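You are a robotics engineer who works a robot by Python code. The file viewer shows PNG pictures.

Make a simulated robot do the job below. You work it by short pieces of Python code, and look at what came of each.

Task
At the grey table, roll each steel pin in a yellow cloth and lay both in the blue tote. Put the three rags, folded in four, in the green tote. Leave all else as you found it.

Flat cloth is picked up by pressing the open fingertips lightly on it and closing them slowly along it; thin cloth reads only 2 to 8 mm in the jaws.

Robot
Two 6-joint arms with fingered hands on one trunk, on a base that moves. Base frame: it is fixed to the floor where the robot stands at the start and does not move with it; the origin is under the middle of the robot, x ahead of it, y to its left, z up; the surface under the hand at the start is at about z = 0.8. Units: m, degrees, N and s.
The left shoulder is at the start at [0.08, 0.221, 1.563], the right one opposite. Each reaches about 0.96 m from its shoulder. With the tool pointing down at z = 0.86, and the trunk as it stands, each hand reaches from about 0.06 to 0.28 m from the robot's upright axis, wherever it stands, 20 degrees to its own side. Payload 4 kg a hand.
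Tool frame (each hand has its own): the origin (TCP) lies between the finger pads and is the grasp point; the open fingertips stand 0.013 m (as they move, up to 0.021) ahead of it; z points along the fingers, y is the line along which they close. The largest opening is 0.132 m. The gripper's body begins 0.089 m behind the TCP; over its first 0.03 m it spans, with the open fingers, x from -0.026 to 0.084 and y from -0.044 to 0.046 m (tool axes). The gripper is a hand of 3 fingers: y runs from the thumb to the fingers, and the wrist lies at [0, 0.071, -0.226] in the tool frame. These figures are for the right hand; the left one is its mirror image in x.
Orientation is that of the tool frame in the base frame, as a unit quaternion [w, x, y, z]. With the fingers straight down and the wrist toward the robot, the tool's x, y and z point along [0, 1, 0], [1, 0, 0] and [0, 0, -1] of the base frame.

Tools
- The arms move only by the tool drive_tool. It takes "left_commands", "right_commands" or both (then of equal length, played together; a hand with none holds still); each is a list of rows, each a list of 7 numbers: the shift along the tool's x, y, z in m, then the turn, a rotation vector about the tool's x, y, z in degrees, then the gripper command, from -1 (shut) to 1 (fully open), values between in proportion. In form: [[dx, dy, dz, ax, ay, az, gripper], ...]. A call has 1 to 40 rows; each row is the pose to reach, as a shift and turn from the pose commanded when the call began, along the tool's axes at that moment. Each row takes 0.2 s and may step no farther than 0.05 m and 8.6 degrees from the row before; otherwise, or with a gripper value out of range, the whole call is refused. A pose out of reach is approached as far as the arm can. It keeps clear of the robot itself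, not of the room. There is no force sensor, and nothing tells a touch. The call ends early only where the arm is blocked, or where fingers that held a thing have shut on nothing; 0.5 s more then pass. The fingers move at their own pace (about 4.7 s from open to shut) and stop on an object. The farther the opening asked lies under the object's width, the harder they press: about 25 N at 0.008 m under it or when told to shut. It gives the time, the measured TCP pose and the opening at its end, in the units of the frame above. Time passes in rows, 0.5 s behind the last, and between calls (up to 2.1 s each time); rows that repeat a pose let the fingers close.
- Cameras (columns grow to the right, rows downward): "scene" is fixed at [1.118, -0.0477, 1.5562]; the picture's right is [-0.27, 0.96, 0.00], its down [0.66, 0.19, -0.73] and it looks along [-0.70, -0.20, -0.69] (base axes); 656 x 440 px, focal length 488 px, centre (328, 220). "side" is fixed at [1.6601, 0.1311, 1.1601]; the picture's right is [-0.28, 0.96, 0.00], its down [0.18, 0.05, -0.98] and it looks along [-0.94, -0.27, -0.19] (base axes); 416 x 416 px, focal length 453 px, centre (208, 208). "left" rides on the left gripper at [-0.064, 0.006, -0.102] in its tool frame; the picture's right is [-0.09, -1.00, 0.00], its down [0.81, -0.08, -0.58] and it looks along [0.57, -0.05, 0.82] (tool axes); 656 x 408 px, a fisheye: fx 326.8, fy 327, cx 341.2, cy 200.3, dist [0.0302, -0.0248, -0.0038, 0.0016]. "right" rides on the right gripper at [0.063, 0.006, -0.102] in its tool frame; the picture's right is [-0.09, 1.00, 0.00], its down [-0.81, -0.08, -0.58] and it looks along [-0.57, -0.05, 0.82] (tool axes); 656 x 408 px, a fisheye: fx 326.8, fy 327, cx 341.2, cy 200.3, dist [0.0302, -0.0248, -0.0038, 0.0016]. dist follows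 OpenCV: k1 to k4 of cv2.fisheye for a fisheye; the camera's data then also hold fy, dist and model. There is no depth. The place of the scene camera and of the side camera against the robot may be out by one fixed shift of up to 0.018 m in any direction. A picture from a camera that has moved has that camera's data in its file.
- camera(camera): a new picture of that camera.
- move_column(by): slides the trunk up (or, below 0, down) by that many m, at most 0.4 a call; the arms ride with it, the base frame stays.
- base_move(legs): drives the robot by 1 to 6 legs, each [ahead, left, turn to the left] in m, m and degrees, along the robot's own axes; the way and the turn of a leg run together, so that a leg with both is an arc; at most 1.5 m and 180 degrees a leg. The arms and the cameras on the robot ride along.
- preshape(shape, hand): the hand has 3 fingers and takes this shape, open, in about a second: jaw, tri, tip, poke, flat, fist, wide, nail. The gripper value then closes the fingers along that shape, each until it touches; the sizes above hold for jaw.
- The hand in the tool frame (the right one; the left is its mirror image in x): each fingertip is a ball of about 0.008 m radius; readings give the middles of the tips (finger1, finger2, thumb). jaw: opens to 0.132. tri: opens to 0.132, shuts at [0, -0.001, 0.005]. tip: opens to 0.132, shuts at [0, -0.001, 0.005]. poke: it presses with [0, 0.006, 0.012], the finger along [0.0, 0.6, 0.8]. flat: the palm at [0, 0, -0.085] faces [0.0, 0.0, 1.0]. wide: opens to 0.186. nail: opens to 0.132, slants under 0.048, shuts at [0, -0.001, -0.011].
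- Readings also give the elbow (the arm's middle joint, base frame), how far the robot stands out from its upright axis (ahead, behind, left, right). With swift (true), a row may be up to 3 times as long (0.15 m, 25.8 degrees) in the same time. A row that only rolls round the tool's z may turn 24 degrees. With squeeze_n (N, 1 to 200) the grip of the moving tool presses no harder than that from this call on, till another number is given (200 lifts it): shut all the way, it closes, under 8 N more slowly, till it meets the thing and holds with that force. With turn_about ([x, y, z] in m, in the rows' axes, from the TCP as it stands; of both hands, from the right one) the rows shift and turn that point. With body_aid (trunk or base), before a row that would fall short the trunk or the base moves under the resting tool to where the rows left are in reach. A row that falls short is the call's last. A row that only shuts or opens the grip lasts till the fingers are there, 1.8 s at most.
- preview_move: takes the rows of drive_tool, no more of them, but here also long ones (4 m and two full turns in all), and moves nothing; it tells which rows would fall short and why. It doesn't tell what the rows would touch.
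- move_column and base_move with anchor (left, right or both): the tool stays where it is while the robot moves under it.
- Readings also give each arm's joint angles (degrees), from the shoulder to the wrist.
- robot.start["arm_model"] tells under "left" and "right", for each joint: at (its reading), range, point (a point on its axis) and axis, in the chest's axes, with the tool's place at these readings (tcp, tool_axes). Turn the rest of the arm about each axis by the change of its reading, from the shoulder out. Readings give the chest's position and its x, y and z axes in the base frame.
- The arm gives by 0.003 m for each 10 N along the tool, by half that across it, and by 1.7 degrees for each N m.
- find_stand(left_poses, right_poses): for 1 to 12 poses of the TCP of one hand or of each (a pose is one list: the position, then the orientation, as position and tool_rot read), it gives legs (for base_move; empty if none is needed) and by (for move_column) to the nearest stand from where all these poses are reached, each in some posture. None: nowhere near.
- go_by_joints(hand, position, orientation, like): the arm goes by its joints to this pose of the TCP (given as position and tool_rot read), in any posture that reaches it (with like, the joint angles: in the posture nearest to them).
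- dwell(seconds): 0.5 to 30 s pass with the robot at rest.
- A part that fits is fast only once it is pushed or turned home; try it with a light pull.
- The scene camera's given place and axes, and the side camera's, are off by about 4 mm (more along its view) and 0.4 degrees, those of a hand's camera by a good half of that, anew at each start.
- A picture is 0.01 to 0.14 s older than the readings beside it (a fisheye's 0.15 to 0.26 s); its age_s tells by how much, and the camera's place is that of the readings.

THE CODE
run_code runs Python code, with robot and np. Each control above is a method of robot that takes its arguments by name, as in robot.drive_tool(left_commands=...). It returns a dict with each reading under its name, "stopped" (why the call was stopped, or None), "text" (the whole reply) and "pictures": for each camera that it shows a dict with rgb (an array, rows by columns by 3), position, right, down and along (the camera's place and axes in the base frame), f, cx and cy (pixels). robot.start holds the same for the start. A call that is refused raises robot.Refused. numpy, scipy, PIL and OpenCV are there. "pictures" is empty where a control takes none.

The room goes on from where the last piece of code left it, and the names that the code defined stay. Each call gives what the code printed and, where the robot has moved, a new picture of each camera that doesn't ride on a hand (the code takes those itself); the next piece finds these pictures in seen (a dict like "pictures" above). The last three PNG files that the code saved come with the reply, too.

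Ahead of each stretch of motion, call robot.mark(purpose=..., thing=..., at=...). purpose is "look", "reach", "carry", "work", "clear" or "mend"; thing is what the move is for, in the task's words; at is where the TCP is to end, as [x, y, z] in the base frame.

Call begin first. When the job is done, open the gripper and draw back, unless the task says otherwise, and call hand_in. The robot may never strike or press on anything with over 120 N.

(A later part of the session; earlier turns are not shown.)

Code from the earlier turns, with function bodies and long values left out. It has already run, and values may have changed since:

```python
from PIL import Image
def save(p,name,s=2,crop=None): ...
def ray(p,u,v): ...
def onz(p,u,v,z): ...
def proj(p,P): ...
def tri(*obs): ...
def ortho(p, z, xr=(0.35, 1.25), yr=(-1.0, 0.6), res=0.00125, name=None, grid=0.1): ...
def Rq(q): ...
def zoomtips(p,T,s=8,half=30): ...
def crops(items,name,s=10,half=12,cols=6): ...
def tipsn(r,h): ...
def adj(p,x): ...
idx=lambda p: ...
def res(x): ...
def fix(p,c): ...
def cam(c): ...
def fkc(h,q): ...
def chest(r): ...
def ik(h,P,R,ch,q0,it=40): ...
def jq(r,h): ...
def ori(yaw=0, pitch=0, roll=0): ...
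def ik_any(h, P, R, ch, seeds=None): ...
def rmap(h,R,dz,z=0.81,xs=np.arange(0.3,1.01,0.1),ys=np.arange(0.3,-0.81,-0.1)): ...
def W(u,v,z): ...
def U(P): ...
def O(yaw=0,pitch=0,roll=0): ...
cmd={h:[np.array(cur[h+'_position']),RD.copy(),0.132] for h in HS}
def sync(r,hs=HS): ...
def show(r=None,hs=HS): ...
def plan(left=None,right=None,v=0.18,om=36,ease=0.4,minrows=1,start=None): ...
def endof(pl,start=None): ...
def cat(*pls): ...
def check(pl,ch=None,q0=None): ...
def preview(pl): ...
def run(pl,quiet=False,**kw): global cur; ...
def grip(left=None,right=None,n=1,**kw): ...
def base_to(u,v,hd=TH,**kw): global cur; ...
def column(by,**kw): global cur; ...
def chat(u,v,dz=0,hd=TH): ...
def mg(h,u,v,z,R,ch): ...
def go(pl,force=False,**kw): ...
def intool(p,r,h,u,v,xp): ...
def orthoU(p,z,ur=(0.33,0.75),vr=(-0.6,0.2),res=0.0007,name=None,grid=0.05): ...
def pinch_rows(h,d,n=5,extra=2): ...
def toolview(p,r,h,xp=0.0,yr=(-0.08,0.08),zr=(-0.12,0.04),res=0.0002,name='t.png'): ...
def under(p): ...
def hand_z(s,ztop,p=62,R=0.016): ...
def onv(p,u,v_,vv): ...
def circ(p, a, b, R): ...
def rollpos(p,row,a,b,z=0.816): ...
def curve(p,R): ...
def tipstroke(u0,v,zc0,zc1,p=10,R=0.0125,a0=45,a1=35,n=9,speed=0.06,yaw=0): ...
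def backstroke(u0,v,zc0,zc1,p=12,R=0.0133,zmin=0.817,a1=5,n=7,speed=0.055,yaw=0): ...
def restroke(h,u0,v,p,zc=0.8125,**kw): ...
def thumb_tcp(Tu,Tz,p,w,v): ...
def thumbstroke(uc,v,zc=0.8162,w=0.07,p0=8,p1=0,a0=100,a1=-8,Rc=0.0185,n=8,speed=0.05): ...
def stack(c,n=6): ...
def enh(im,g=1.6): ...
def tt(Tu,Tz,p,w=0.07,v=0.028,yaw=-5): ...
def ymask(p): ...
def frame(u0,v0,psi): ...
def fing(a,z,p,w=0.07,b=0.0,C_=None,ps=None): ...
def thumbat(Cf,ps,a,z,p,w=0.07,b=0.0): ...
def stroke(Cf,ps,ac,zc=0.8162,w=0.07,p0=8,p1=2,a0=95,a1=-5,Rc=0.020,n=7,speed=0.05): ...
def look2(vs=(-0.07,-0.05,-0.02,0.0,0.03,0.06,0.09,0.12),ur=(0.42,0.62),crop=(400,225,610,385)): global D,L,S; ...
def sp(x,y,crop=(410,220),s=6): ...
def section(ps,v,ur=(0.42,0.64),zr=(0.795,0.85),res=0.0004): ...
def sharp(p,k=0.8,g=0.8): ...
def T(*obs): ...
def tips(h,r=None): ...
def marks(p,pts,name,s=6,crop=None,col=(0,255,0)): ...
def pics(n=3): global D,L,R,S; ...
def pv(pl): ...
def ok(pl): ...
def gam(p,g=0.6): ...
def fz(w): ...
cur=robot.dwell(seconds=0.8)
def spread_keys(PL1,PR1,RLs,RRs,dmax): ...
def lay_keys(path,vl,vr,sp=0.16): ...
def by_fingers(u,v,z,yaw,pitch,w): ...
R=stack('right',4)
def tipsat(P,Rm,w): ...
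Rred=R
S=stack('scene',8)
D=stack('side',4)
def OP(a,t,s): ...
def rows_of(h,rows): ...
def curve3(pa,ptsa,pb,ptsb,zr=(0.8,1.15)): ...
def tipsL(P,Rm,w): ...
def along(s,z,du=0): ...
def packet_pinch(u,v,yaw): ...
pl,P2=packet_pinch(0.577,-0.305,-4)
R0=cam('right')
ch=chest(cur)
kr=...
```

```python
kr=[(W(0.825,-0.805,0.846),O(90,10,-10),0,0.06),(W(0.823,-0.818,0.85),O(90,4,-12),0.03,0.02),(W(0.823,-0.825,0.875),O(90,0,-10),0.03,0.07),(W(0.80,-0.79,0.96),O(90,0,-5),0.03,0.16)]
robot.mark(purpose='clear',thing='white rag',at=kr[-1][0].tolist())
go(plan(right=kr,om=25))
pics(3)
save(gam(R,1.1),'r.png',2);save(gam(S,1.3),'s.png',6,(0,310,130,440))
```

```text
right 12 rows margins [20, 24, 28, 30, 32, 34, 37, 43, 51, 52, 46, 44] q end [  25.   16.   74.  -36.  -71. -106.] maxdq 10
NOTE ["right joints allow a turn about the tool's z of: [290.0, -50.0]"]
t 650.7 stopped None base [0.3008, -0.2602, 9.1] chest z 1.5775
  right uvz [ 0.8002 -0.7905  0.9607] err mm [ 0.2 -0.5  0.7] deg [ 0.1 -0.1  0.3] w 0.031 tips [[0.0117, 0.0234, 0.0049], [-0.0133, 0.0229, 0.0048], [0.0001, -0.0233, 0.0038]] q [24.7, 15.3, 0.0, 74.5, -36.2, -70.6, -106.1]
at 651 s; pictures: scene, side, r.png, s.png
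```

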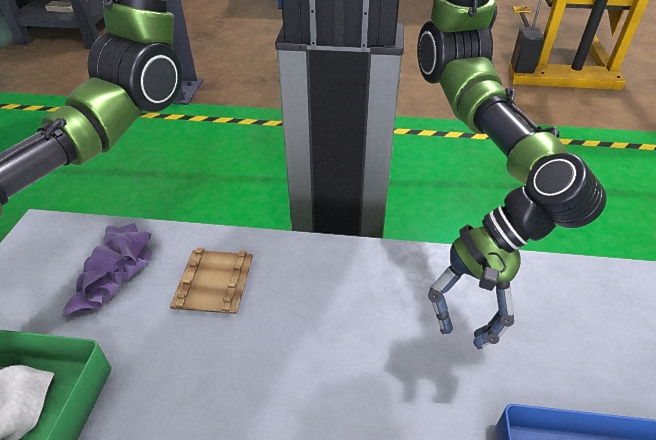

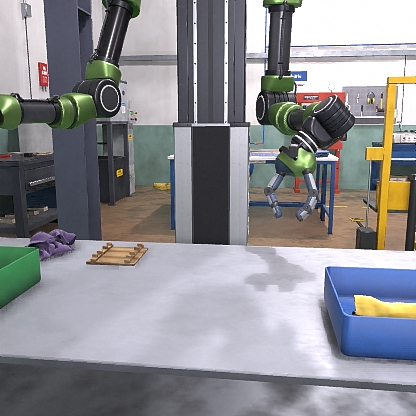

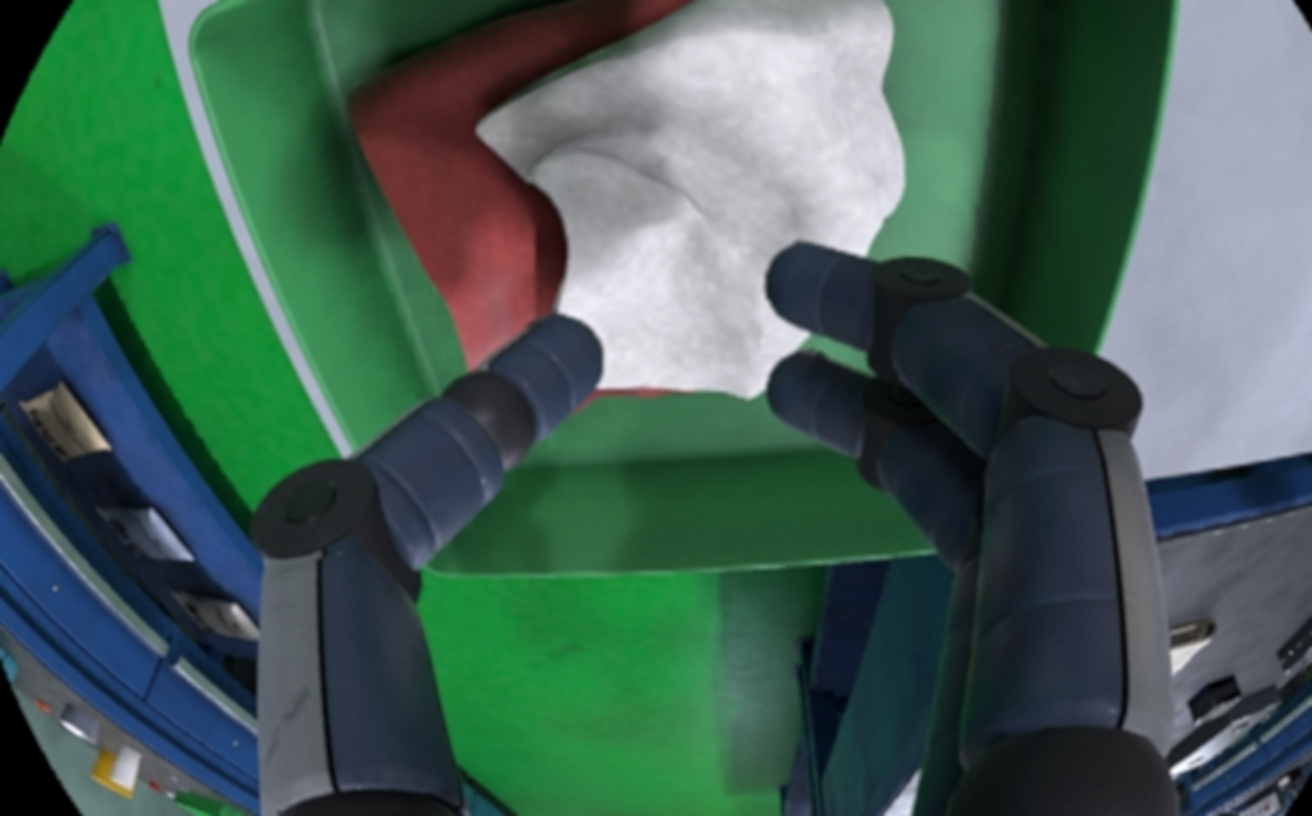

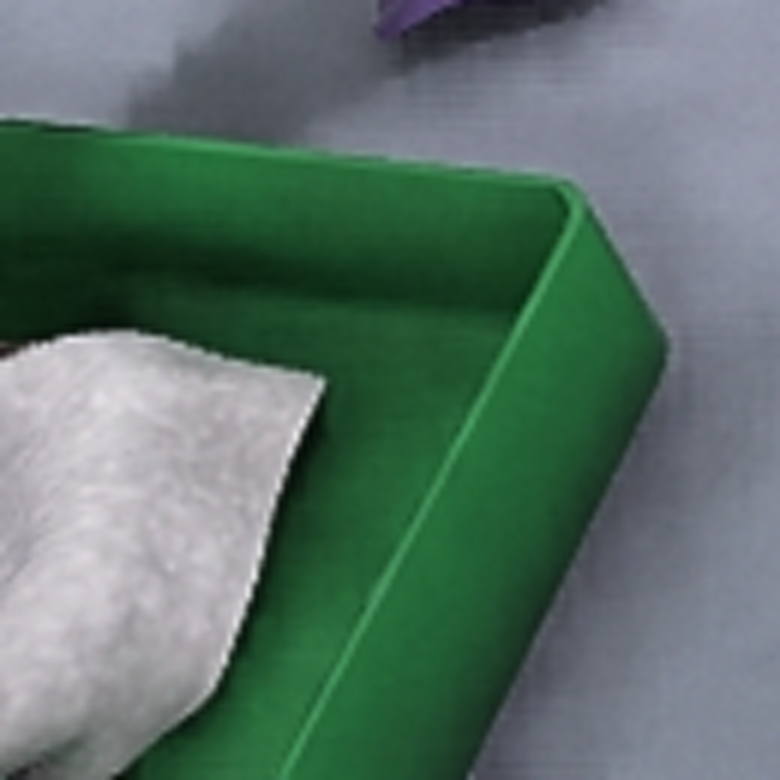

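```python
R=stack('right',8);S=stack('scene',8)
a=orthoU(dict(R,rgb=gam(R,1.3)),0.825,(0.70,1.0),(-0.95,-0.62),0.0005)
b=orthoU(dict(S,rgb=gam(S,1.6)),0.825,(0.70,1.0),(-0.95,-0.62),0.0005)
c=orthoU(dict(Rred,rgb=gam(Rred,0.8)),0.815,(0.70,1.0),(-0.95,-0.62),0.0005)
Image.fromarray(np.vstack([np.hstack([a,b]),np.hstack([c,c*0])])).save('o.png')
save(gam(R,1.6),'r.png',4.5,(170,0,470,220))
T((R,452,92),(S,36,424.5))
```

```text
[ 0.8293 -0.7032  0.816 ] [0.0031 0.0031]
at 651 s; pictures: o.png, r.png
```

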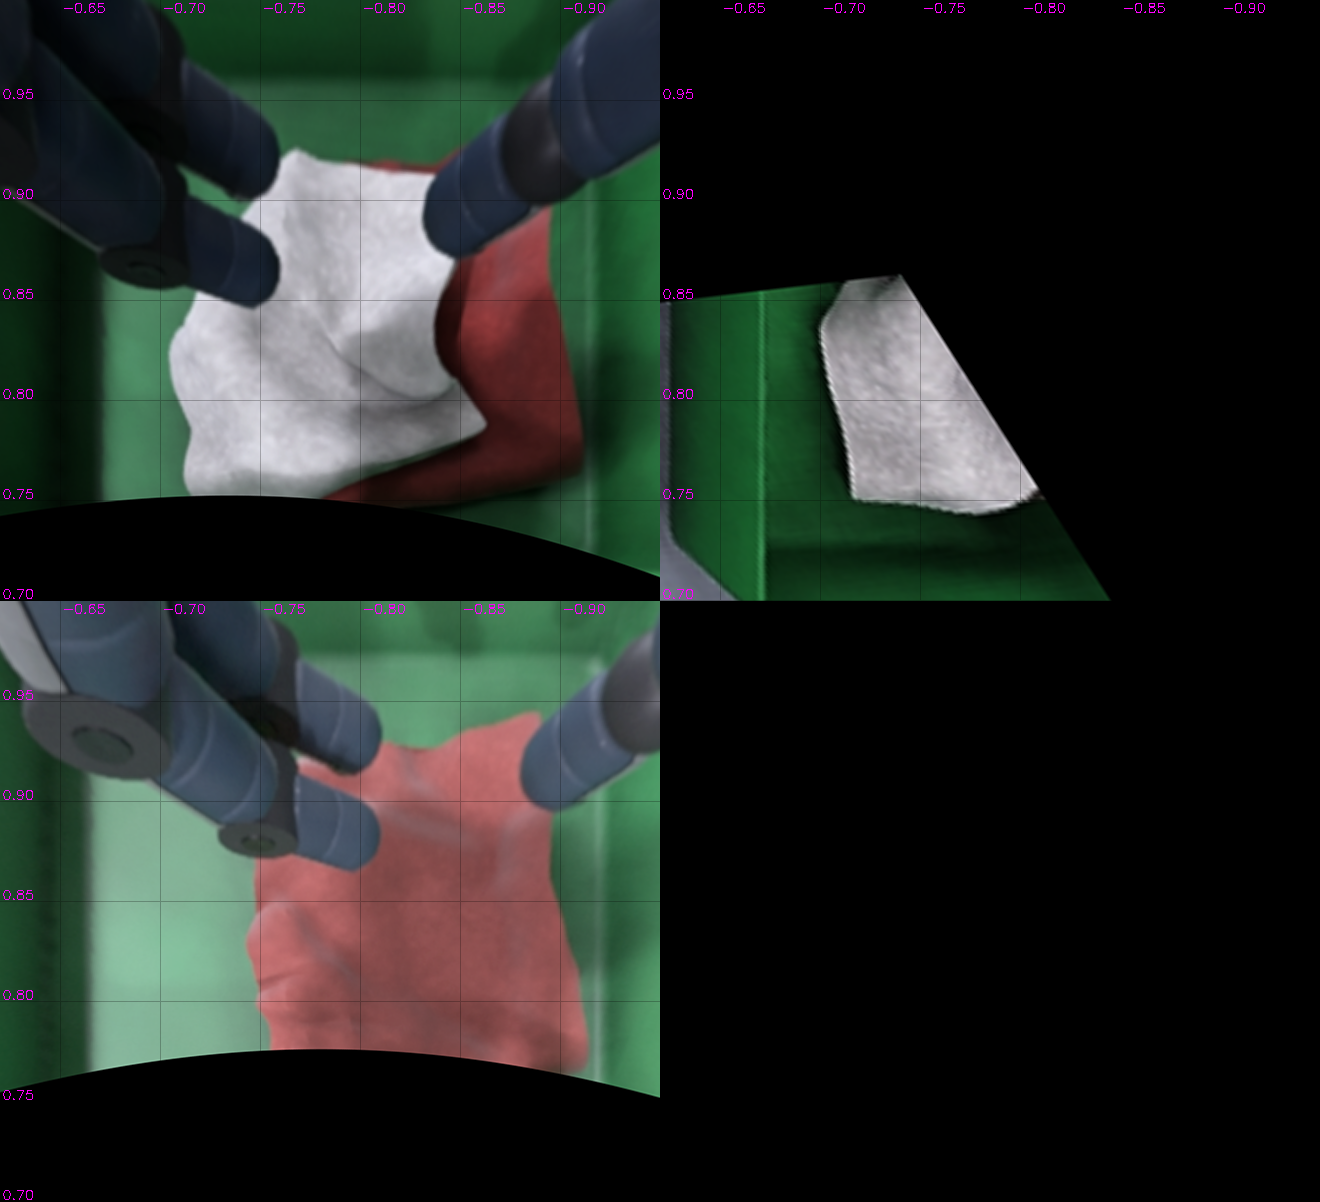

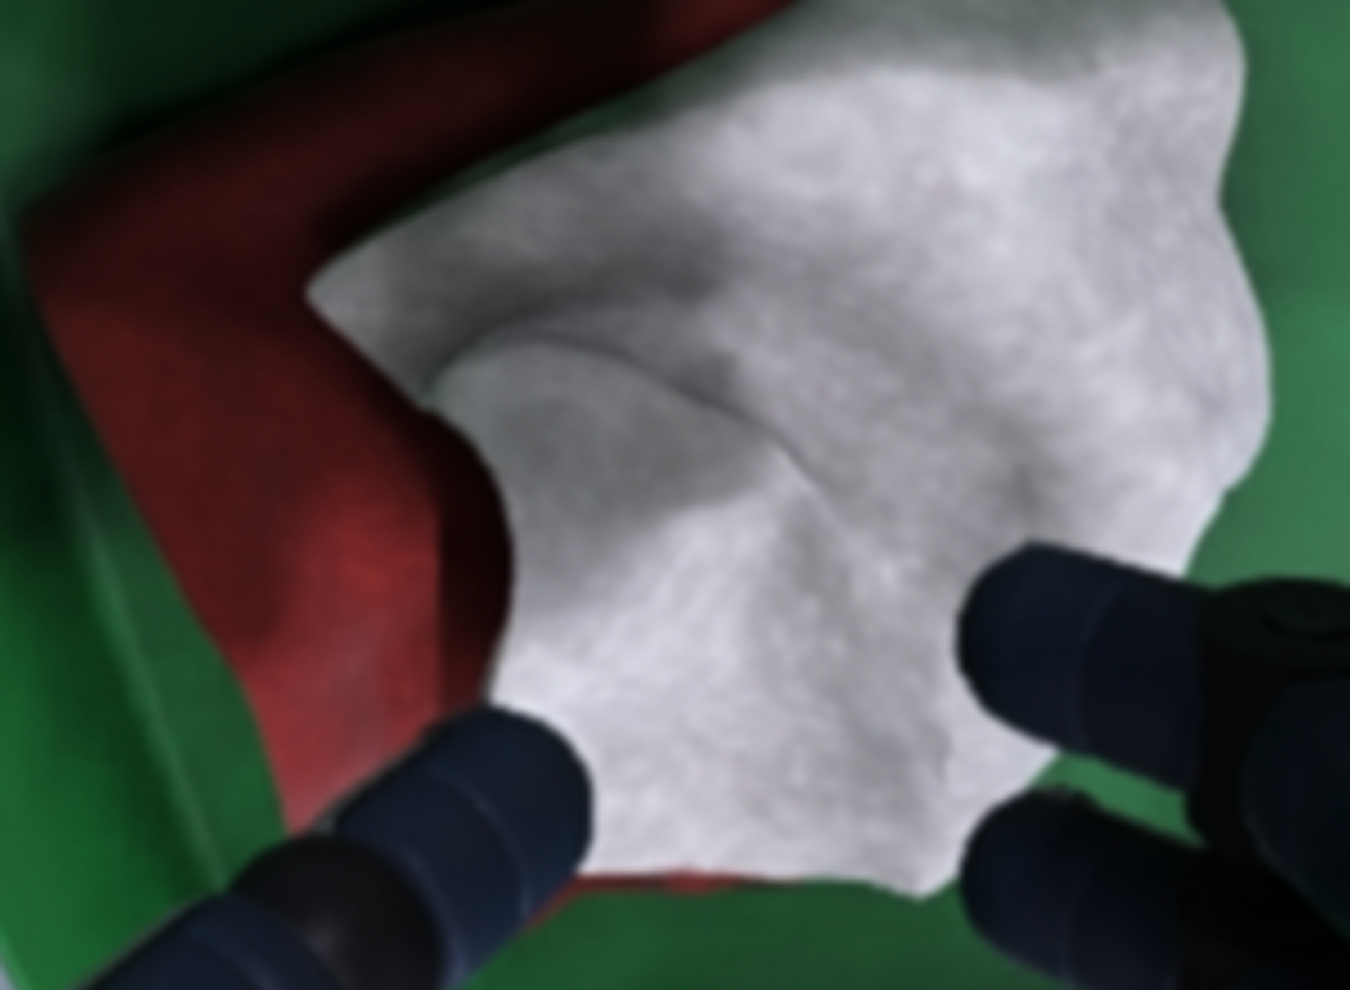

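```python
Rt1=R
robot.mark(purpose='mend',thing='white rag',at=W(0.85,-0.855,0.90).tolist())
column(-0.055)
Rt2=stack('right',3)
go(plan(right=[(W(0.85,-0.858,0.905),O(90,24,-4),0.04)]))
pics(5)
save(gam(R,1.0),'r.png',2);save(gam(Rt2,1.2),'r0.png',2)
```

```text
t 651.9 stopped None base [0.3008, -0.2602, 9.1] chest z 1.522
  left uvz [ 0.6902 -0.0711  0.9159] err mm [0. 0. 0.] deg [0. 0. 0.] w 0.0284 tips [[-0.0123, 0.0237, 0.0047], [0.0123, 0.0231, 0.0062], [-0.0003, -0.0242, 0.0037]] q [20.2, -13.4, 0.0, 105.1, 46.2, -96.7, 49.8]
  right uvz [ 0.8005 -0.7899  0.9063] err mm [0. 0. 0.] deg [0. 0. 0.] w 0.031 tips [[0.0117, 0.0234, 0.0049], [-0.0133, 0.0229, 0.0048], [0.0001, -0.0233, 0.0038]] q [24.7, 15.3, 0.0, 74.7, -36.1, -70.8, -106.2]
right 6 rows margins [44, 44, 46, 43, 27, 17] q end [  37.   49.   19.  -13.  -57. -118.] maxdq 15
NOTE ["right joints allow a turn about the tool's z of: [0.0, -40.0]"]
t 653.6 stopped None base [0.3008, -0.2602, 9.1] chest z 1.5223
  right uvz [ 0.8496 -0.8587  0.9041] err mm [-0.4 -0.7 -0.9] deg [ 0.1 -0.   0. ] w 0.0407 tips [[0.0122, 0.0283, 0.0052], [-0.0118, 0.0288, 0.0055], [0.0003, -0.0292, 0.0039]] q [37.0, 47.6, 0.0, 21.5, -12.9, -57.6, -118.5]
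at 654 s; pictures: scene, side, r.png, r0.png
```

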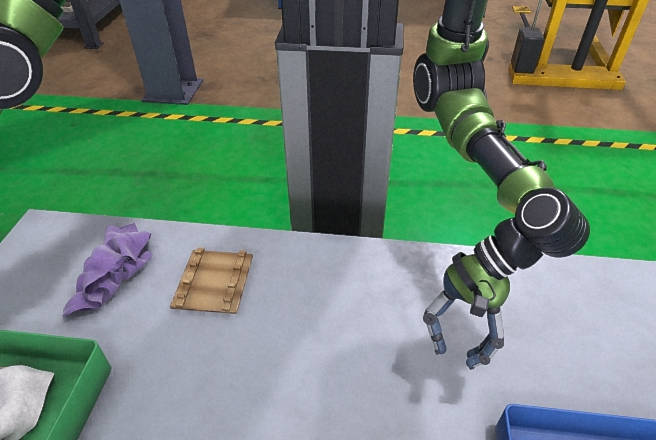

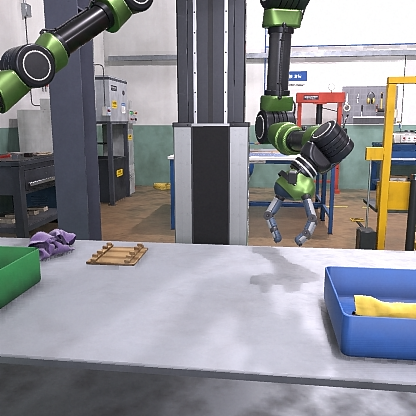

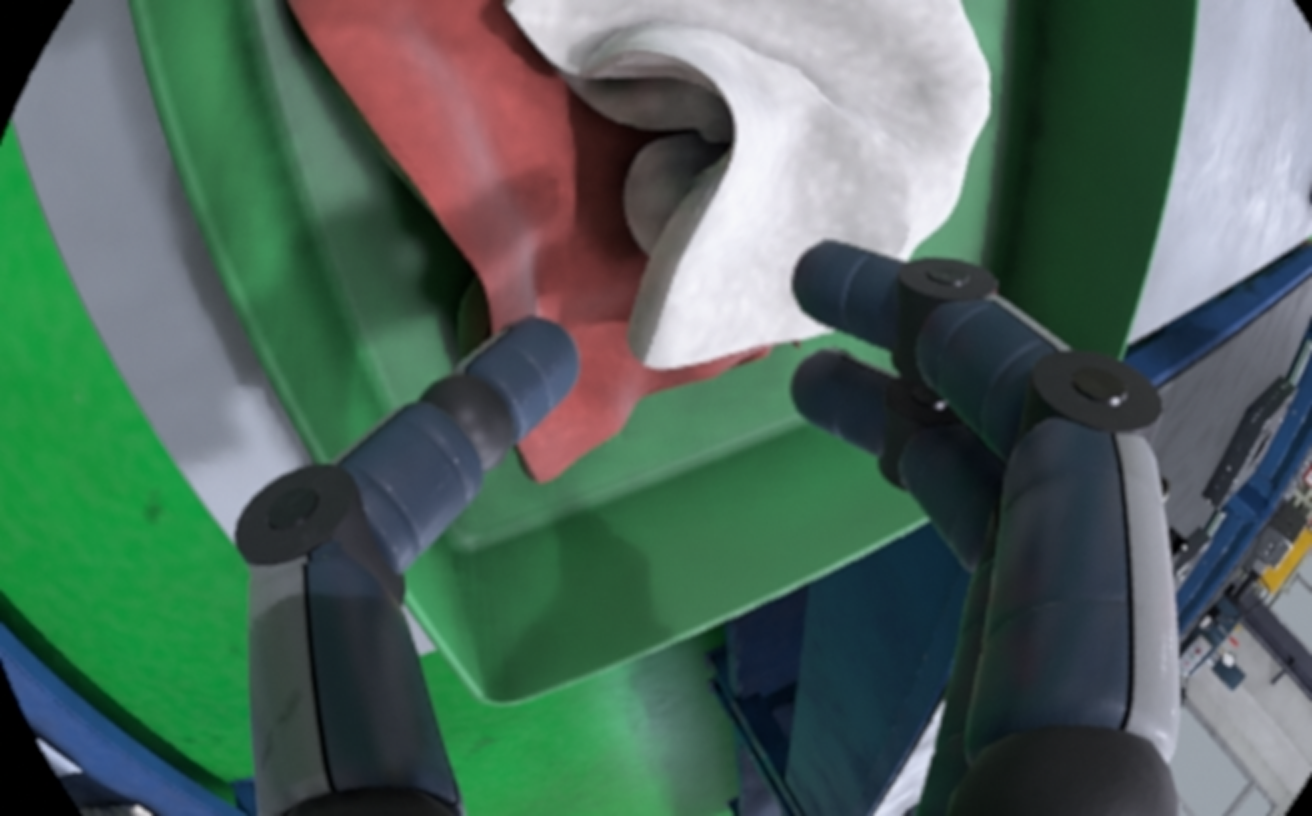

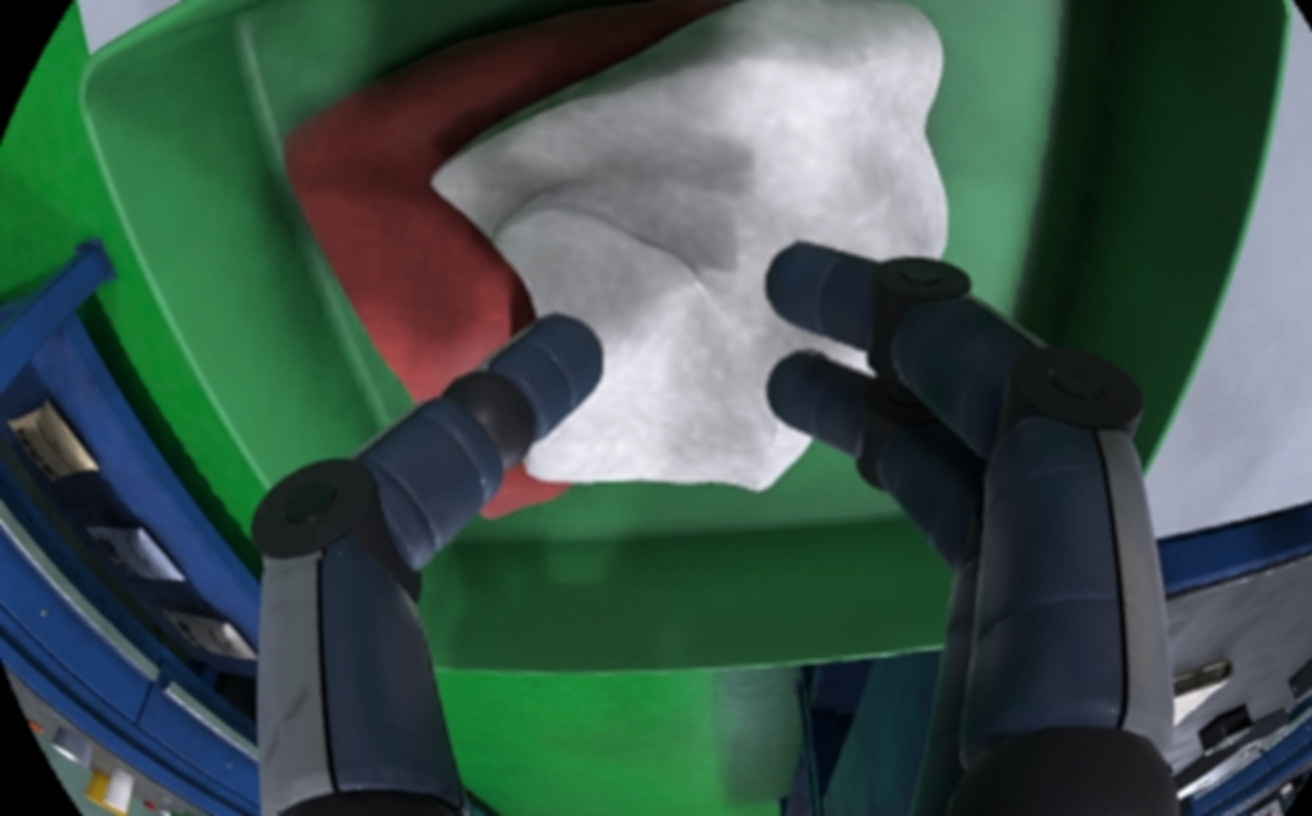

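```python
Rt3=stack('right',12)
save(gam(Rt3,0.55),'r.png',6,(240,0,430,195))
T((Rt3,253,3),(Rt2,216,91));T((Rt3,327,183),(Rt2,266,235));T((Rt3,366,55),(Rt2,268,160));T((Rt3,495,42),(Rt2,474,112))
for px in ((312,95),(330,68),(350,70),(325,125),(362,75),(330,64),(290,42)): print(px,[U(onz(Rt3,*px,z))[:2].round(3).tolist() for z in (0.815,0.825,0.835)])
print(U(Rt3['position']))
print(_:=curve3(Rt3,[(290,38),(310,29),(335,29),(357,42),(366,65),(352,95),(335,135)],Rt2,[(216,91),(232,105),(248,120),(260,137),(268,158),(270,180),(266,210),(263,230)],zr=(0.81,0.89)))
```

```text
[ 0.7881 -0.8622  0.8221] [0.0002 0.0002]
[ 0.8863 -0.847   0.8501] [0.0023 0.0023]
[ 0.8147 -0.826   0.8668] [0.0014 0.0014]
[ 0.8201 -0.7065  0.8322] [0.0082 0.0082]
(312, 95) [[0.849, -0.836], [0.845, -0.839], [0.841, -0.842]]
(330, 68) [[0.834, -0.823], [0.831, -0.827], [0.828, -0.83]]
(350, 70) [[0.838, -0.81], [0.835, -0.814], [0.832, -0.819]]
(325, 125) [[0.871, -0.83], [0.866, -0.834], [0.861, -0.837]]
(362, 75) [[0.843, -0.802], [0.84, -0.807], [0.836, -0.812]]
(330, 64) [[0.832, -0.822], [0.829, -0.826], [0.826, -0.83]]
(290, 42) [[0.814, -0.845], [0.812, -0.847], [0.81, -0.85]]
[ 0.77978958 -0.89235678  0.99535914]
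(290, 38) [ 0.81  -0.846  0.823] 0.3
(310, 29) [ 0.805 -0.84   0.839] 0.3
(335, 29) [ 0.805 -0.833  0.853] 0.4
(357, 42) [ 0.81  -0.827  0.863] 0.7
(366, 65) [ 0.82  -0.827  0.869] 0.3
(352, 95) [ 0.835 -0.832  0.863] 0.5
(335, 135) [ 0.857 -0.84   0.856] 0.3
[array([ 0.93020851, -0.71244773,  0.823     ]), array([ 0.92396137, -0.70703841,  0.839     ]), array([ 0.92262161, -0.69997997,  0.853     ]), array([ 0.92738718, -0.69352323,  0.863     ]), array([ 0.93683154, -0.69146855,  0.869     ]), array([ 0.95251325, -0.69429491,  0.863     ]), array([ 0.9755663 , -0.69889642,  0.856     ])]
at 654 s; pictures: r.png
```

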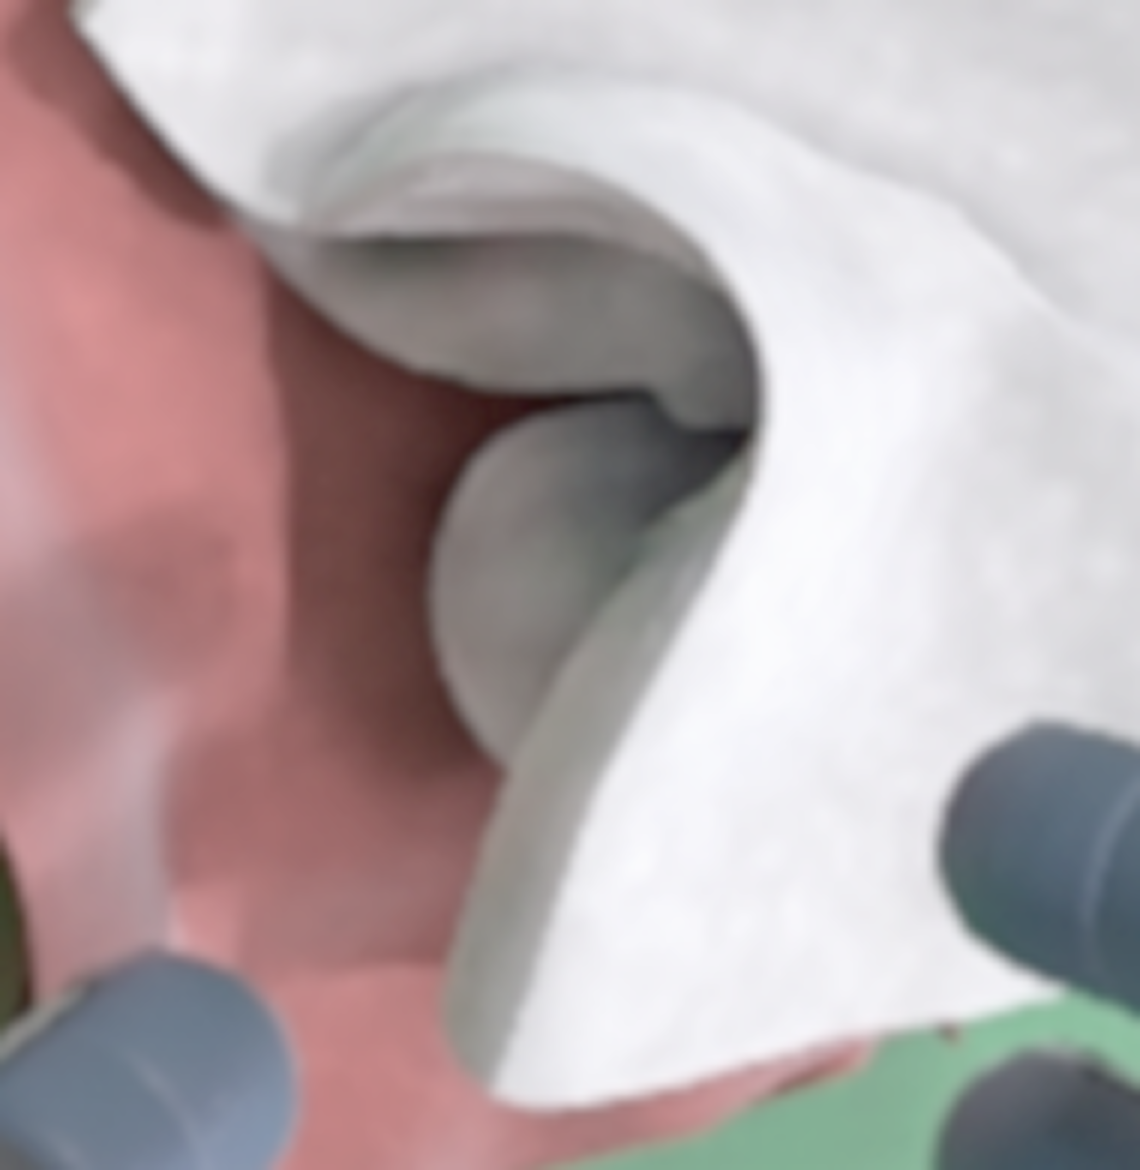

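```python
Rg=O(90,25,-6)
P0=W(0.826,-0.826,0.853);P1=W(0.826,-0.799,0.850)
print([U(t).round(3) for t in tipsat(P0,Rg,0.035)],[U(t).round(3) for t in tipsat(P1,Rg,0.0)])
robot.mark(purpose='mend',thing='white rag',at=P1.tolist())
go(plan(right=[(W(0.83,-0.834,0.88),Rg,0.035,0.08),(P0,Rg,0.035,0.06)]))
R=stack('right',4)
marks(dict(R,rgb=gam(R,0.7)),[W(0.826,-0.808,0.842)],'r.png',3,(170,30,560,330));
```

```text
[array([ 0.815, -0.8  ,  0.858]), array([ 0.839, -0.801,  0.86 ]), array([ 0.826, -0.849,  0.838])] [array([ 0.815, -0.788,  0.847]), array([ 0.839, -0.79 ,  0.85 ]), array([ 0.826, -0.806,  0.842])]
right 7 rows margins [22, 29, 33, 33, 30, 26, 25] q end [  37.   39.   27.  -12.  -55. -117.] maxdq 8
NOTE ["right joints allow a turn about the tool's z of: [0.0, -40.0]"]
t 655.4 stopped None base [0.3008, -0.2602, 9.1] chest z 1.5223
  right uvz [ 0.8262 -0.8272  0.8521] err mm [ 0.2 -1.2 -0.9] deg [-0.1 -0.1 -0.1] w 0.0342 tips [[0.0124, 0.0251, 0.0046], [-0.012, 0.0253, 0.0049], [-0.0002, -0.0247, 0.0037]] q [36.6, 39.0, 0.0, 28.3, -11.6, -54.8, -117.0]
at 655 s; pictures: scene, side, r.png
```

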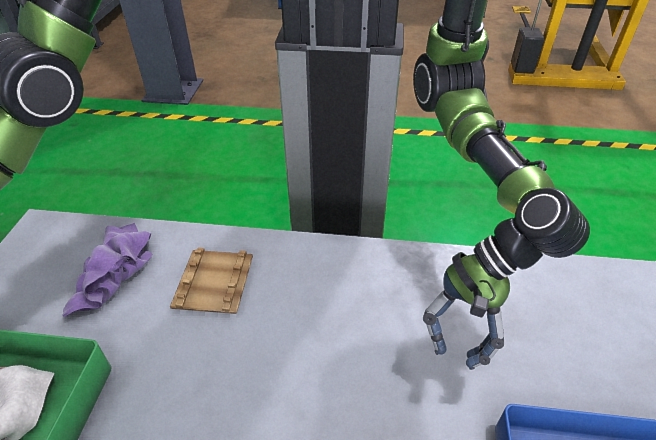

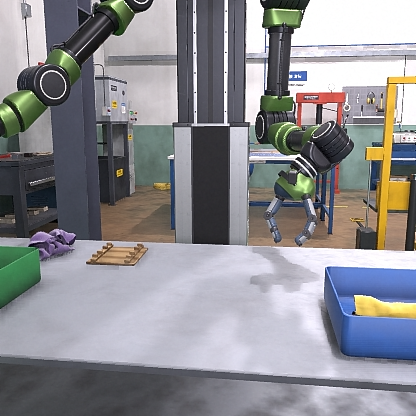

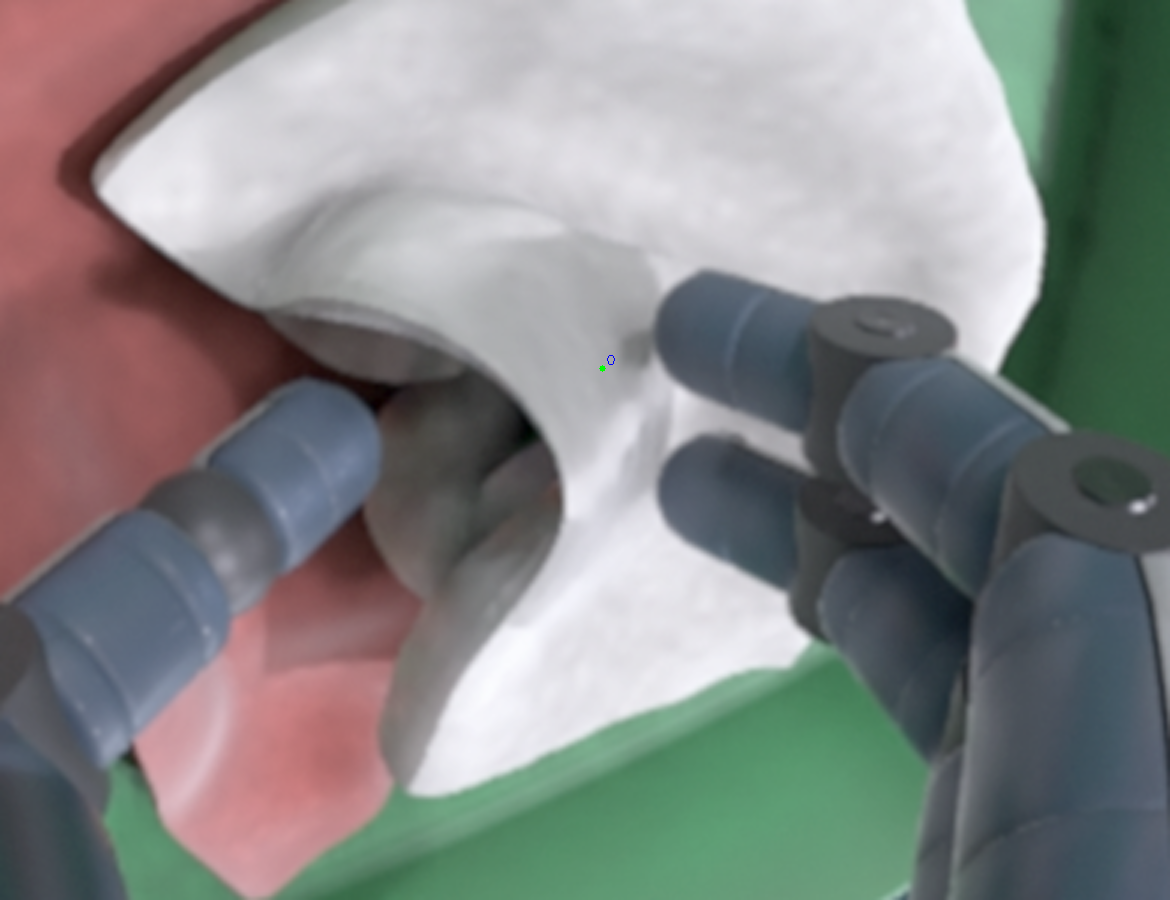

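```python
Rt4=stack('right',12)
save(gam(Rt4,0.5),'r.png',8,(240,110,390,260))
T((Rt3,312,100),(Rt4,292,197));T((Rt3,325,128),(Rt4,310,229));T((Rt3,288,38),(Rt4,255,132));T((Rt3,335,66),(Rt4,305,157))
print('near leg upper border');_=curve3(Rt3,[(300,40),(320,40),(340,40),(355,45)],Rt4,[(258,134),(280,135),(300,140),(318,148),(327,153)],zr=(0.81,0.88))
print('near leg lower border');_=curve3(Rt3,[(295,52),(310,62),(335,66),(348,65),(356,71)],Rt4,[(260,138),(275,151),(295,158),(315,157),(326,154)],zr=(0.80,0.88))
```

```text
[ 0.8475 -0.8403  0.8252] [0.0004 0.0004]
[ 0.8636 -0.8371  0.8327] [0.0003 0.0003]
[ 0.809  -0.849   0.8277] [0.0003 0.0003]
[ 0.8277 -0.8291  0.8303] [0.0034 0.0034]
near leg upper border
(300, 40) [ 0.811 -0.843  0.83 ] 0.3
(320, 40) [ 0.811 -0.836  0.84 ] 0.3
(340, 40) [ 0.81  -0.832  0.855] 0.1
(355, 45) [ 0.814 -0.824  0.854] 19.3
near leg lower border
(295, 52) [ 0.818 -0.845  0.824] 0.2
(310, 62) [ 0.825 -0.838  0.826] 0.3
(335, 66) [ 0.831 -0.823  0.825] 0.2
(348, 65) [ 0.831 -0.817  0.829] 12.1
(356, 71) [ 0.837 -0.809  0.822] 22.6
at 655 s; pictures: r.png
```

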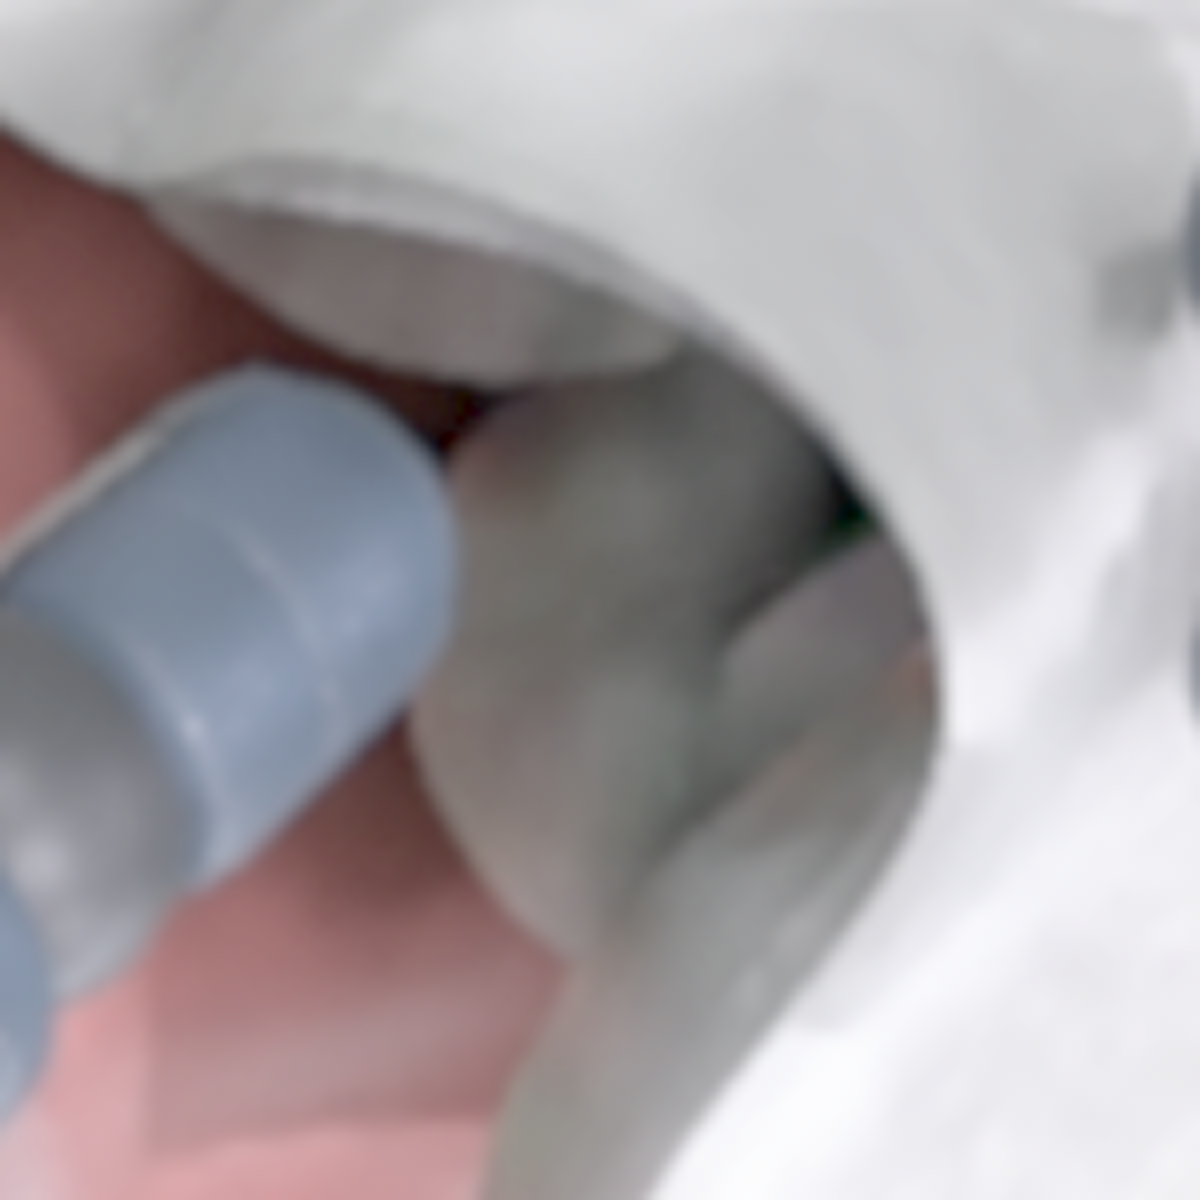

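```python
P0=cmd['right'][0];P1=W(0.823,-0.80,0.853)
pl={'right':[]}
for i in range(9):
    t=min(1,(i+1)/5);pl['right'].append((P0+(P1-P0)*t+[0,0,0.004*np.sin(np.pi*t)],O(90,25+5*t,-6),0.0))
robot.mark(purpose='mend',thing='white rag',at=W(0.83,-0.79,0.895).tolist())
go(pl,squeeze_n=20)
R0=stack('right',2)
go(plan(right=[(W(0.828,-0.792,0.895),O(90,18,-5),0,0.08)]))
pics(4)
save(gam(R0,0.7),'r0.png',2);save(gam(R,0.7),'r.png',2);save(gam(S,1.3),'s.png',6,(0,310,130,440))
```

```text
right 9 rows margins [27, 28, 29, 28, 28, 28, 28, 28, 28] q end [  36.   38.   30.   -6.  -58. -119.] maxdq 1
NOTE ["right joints allow a turn about the tool's z of: [10.0, -40.0]"]
t 657.5 stopped None base [0.3008, -0.2602, 9.1] chest z 1.5223
  right uvz [ 0.8231 -0.8012  0.852 ] err mm [ 0.1 -1.2 -1. ] deg [-0.1 -0.  -0.1] w 0.0 tips [[0.0122, 0.0037, 0.0057], [-0.0123, 0.0042, 0.0069], [0.0, -0.0083, 0.0052]] q [36.3, 37.3, 0.0, 30.7, -6.6, -58.2, -119.1]
right 5 rows margins [31, 40, 47, 45, 44] q end [  31.   26.   58.  -18.  -70. -114.] maxdq 9
NOTE ["right joints allow a turn about the tool's z of: [50.0, -40.0]"]
t 659.0 stopped None base [0.3008, -0.2602, 9.1] chest z 1.5223
  right uvz [ 0.827  -0.7927  0.894 ] err mm [-1.  -0.7 -1. ] deg [-0.   0.1 -0.2] w 0.0 tips [[0.0122, 0.0037, 0.0057], [-0.012, 0.0045, 0.007], [0.0, -0.0083, 0.0052]] q [30.8, 26.2, 0.0, 58.2, -18.1, -70.3, -113.6]
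at 659 s; pictures: scene, side, r0.png, r.png, s.png
```

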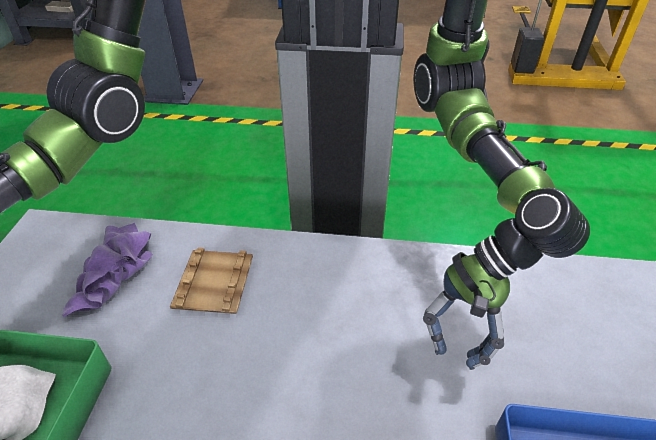

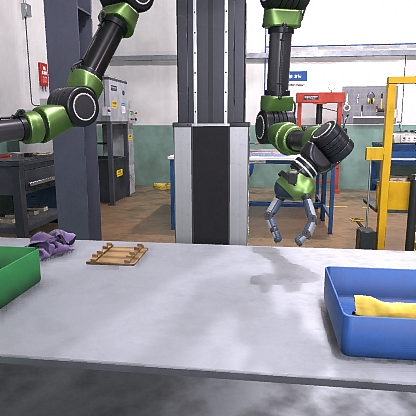

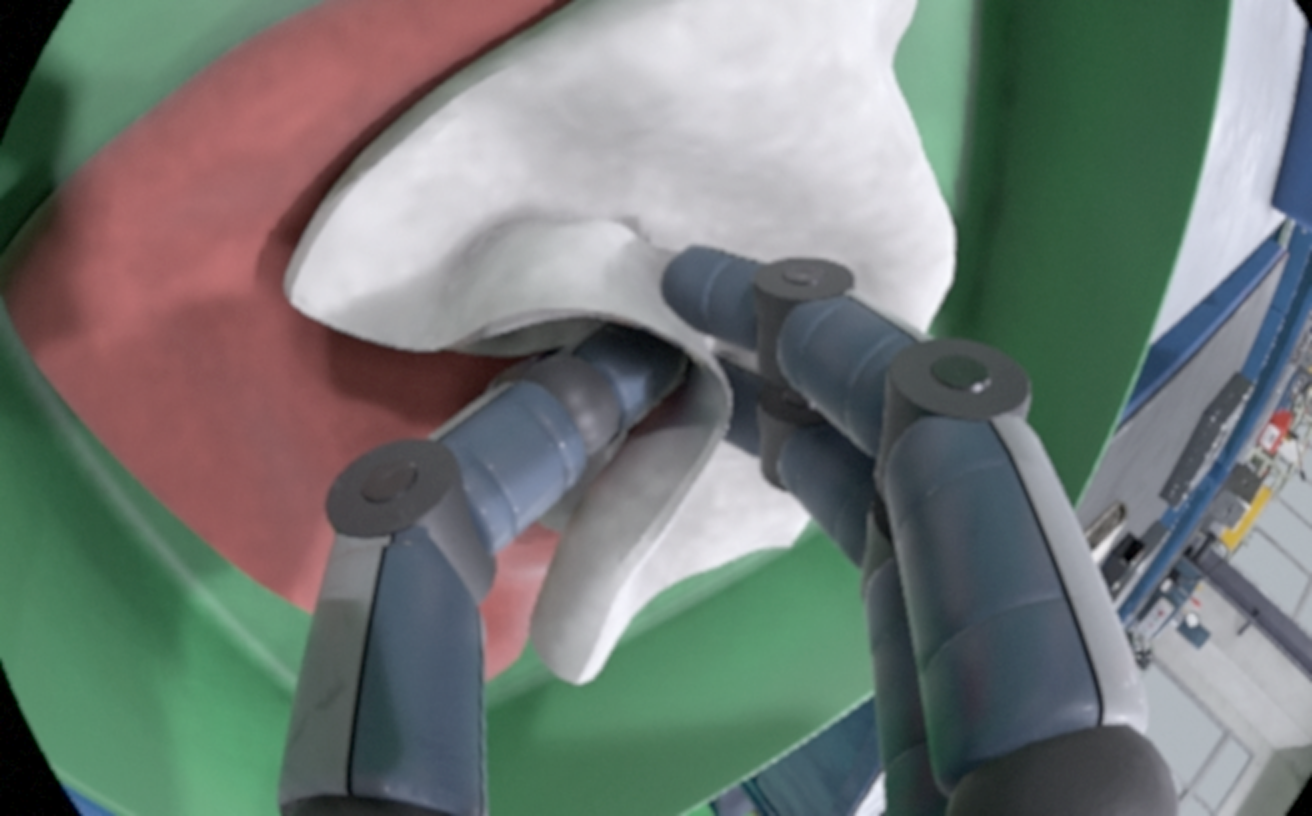

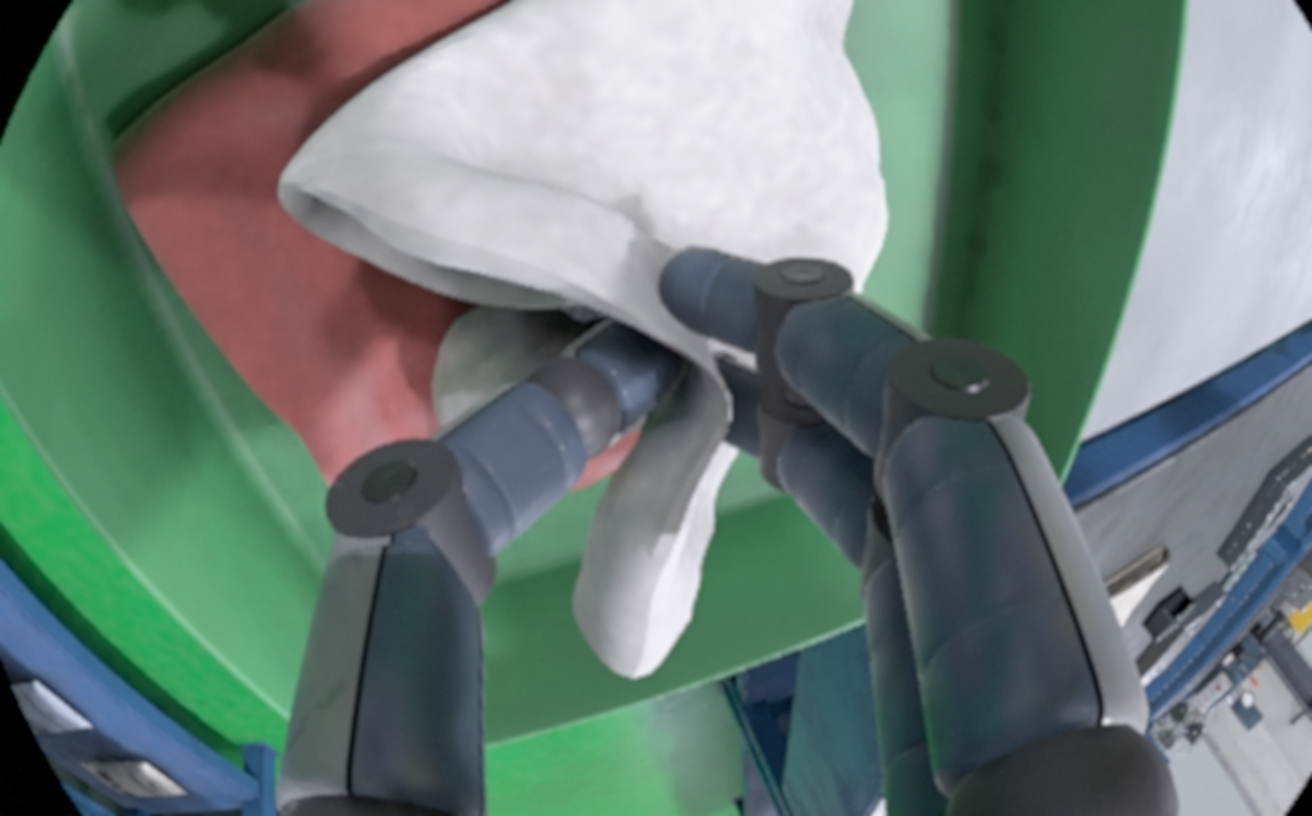

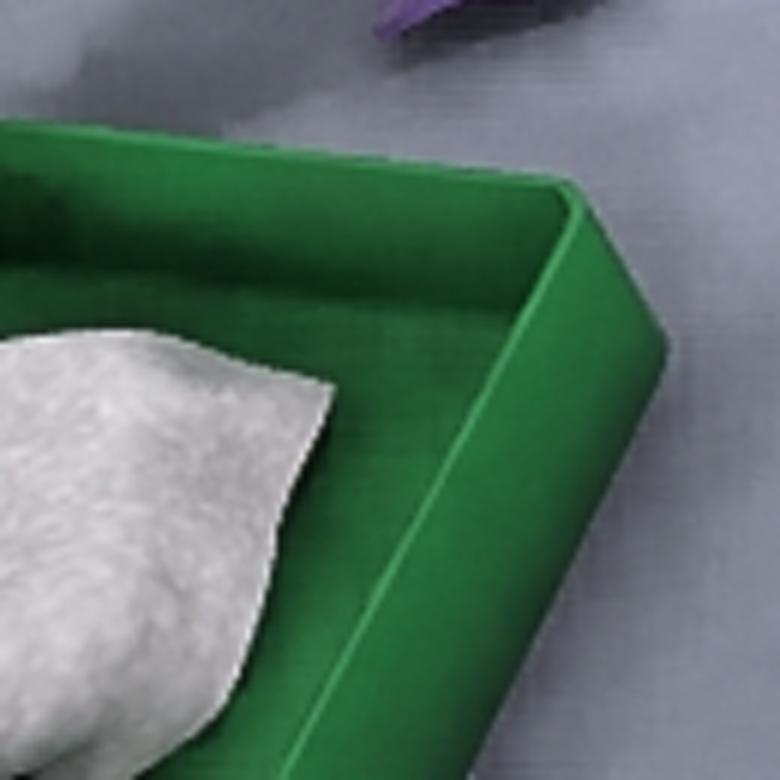

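```python
robot.mark(purpose='mend',thing='white rag',at=W(0.83,-0.68,1.08).tolist())
go(plan(right=[(W(0.83,-0.775,0.99),O(90,5,-5),0,0.12),(W(0.83,-0.68,1.08),O(90,-8,-8),0,0.14)]))
pics(3)
save(gam(R,0.8),'r.png',2);save(gam(S,1.3),'s.png',5,(0,240,170,440));save(gam(D,1.3),'d.png',7,(0,130,110,290))
```

```text
right 11 rows margins [43, 40, 37, 34, 31, 29, 26, 23, 20, 18, 17] q end [   8.   15.  102.  -47.  -97. -109.] maxdq 6
NOTE ["right joints allow a turn about the tool's z of: [30.0, -60.0]"]
t 661.7 stopped None base [0.3008, -0.2602, 9.1] chest z 1.5223
  right uvz [ 0.8295 -0.6795  1.0793] err mm [-0.5  0.5 -0.7] deg [-0.2  0.1 -0.3] w 0.0 tips [[0.0122, 0.0037, 0.0057], [-0.012, 0.0045, 0.007], [0.0, -0.0083, 0.0052]] q [7.3, 15.2, 0.0, 101.7, -47.2, -97.4, -108.9]
at 663 s; pictures: scene, side, r.png, s.png, d.png
```

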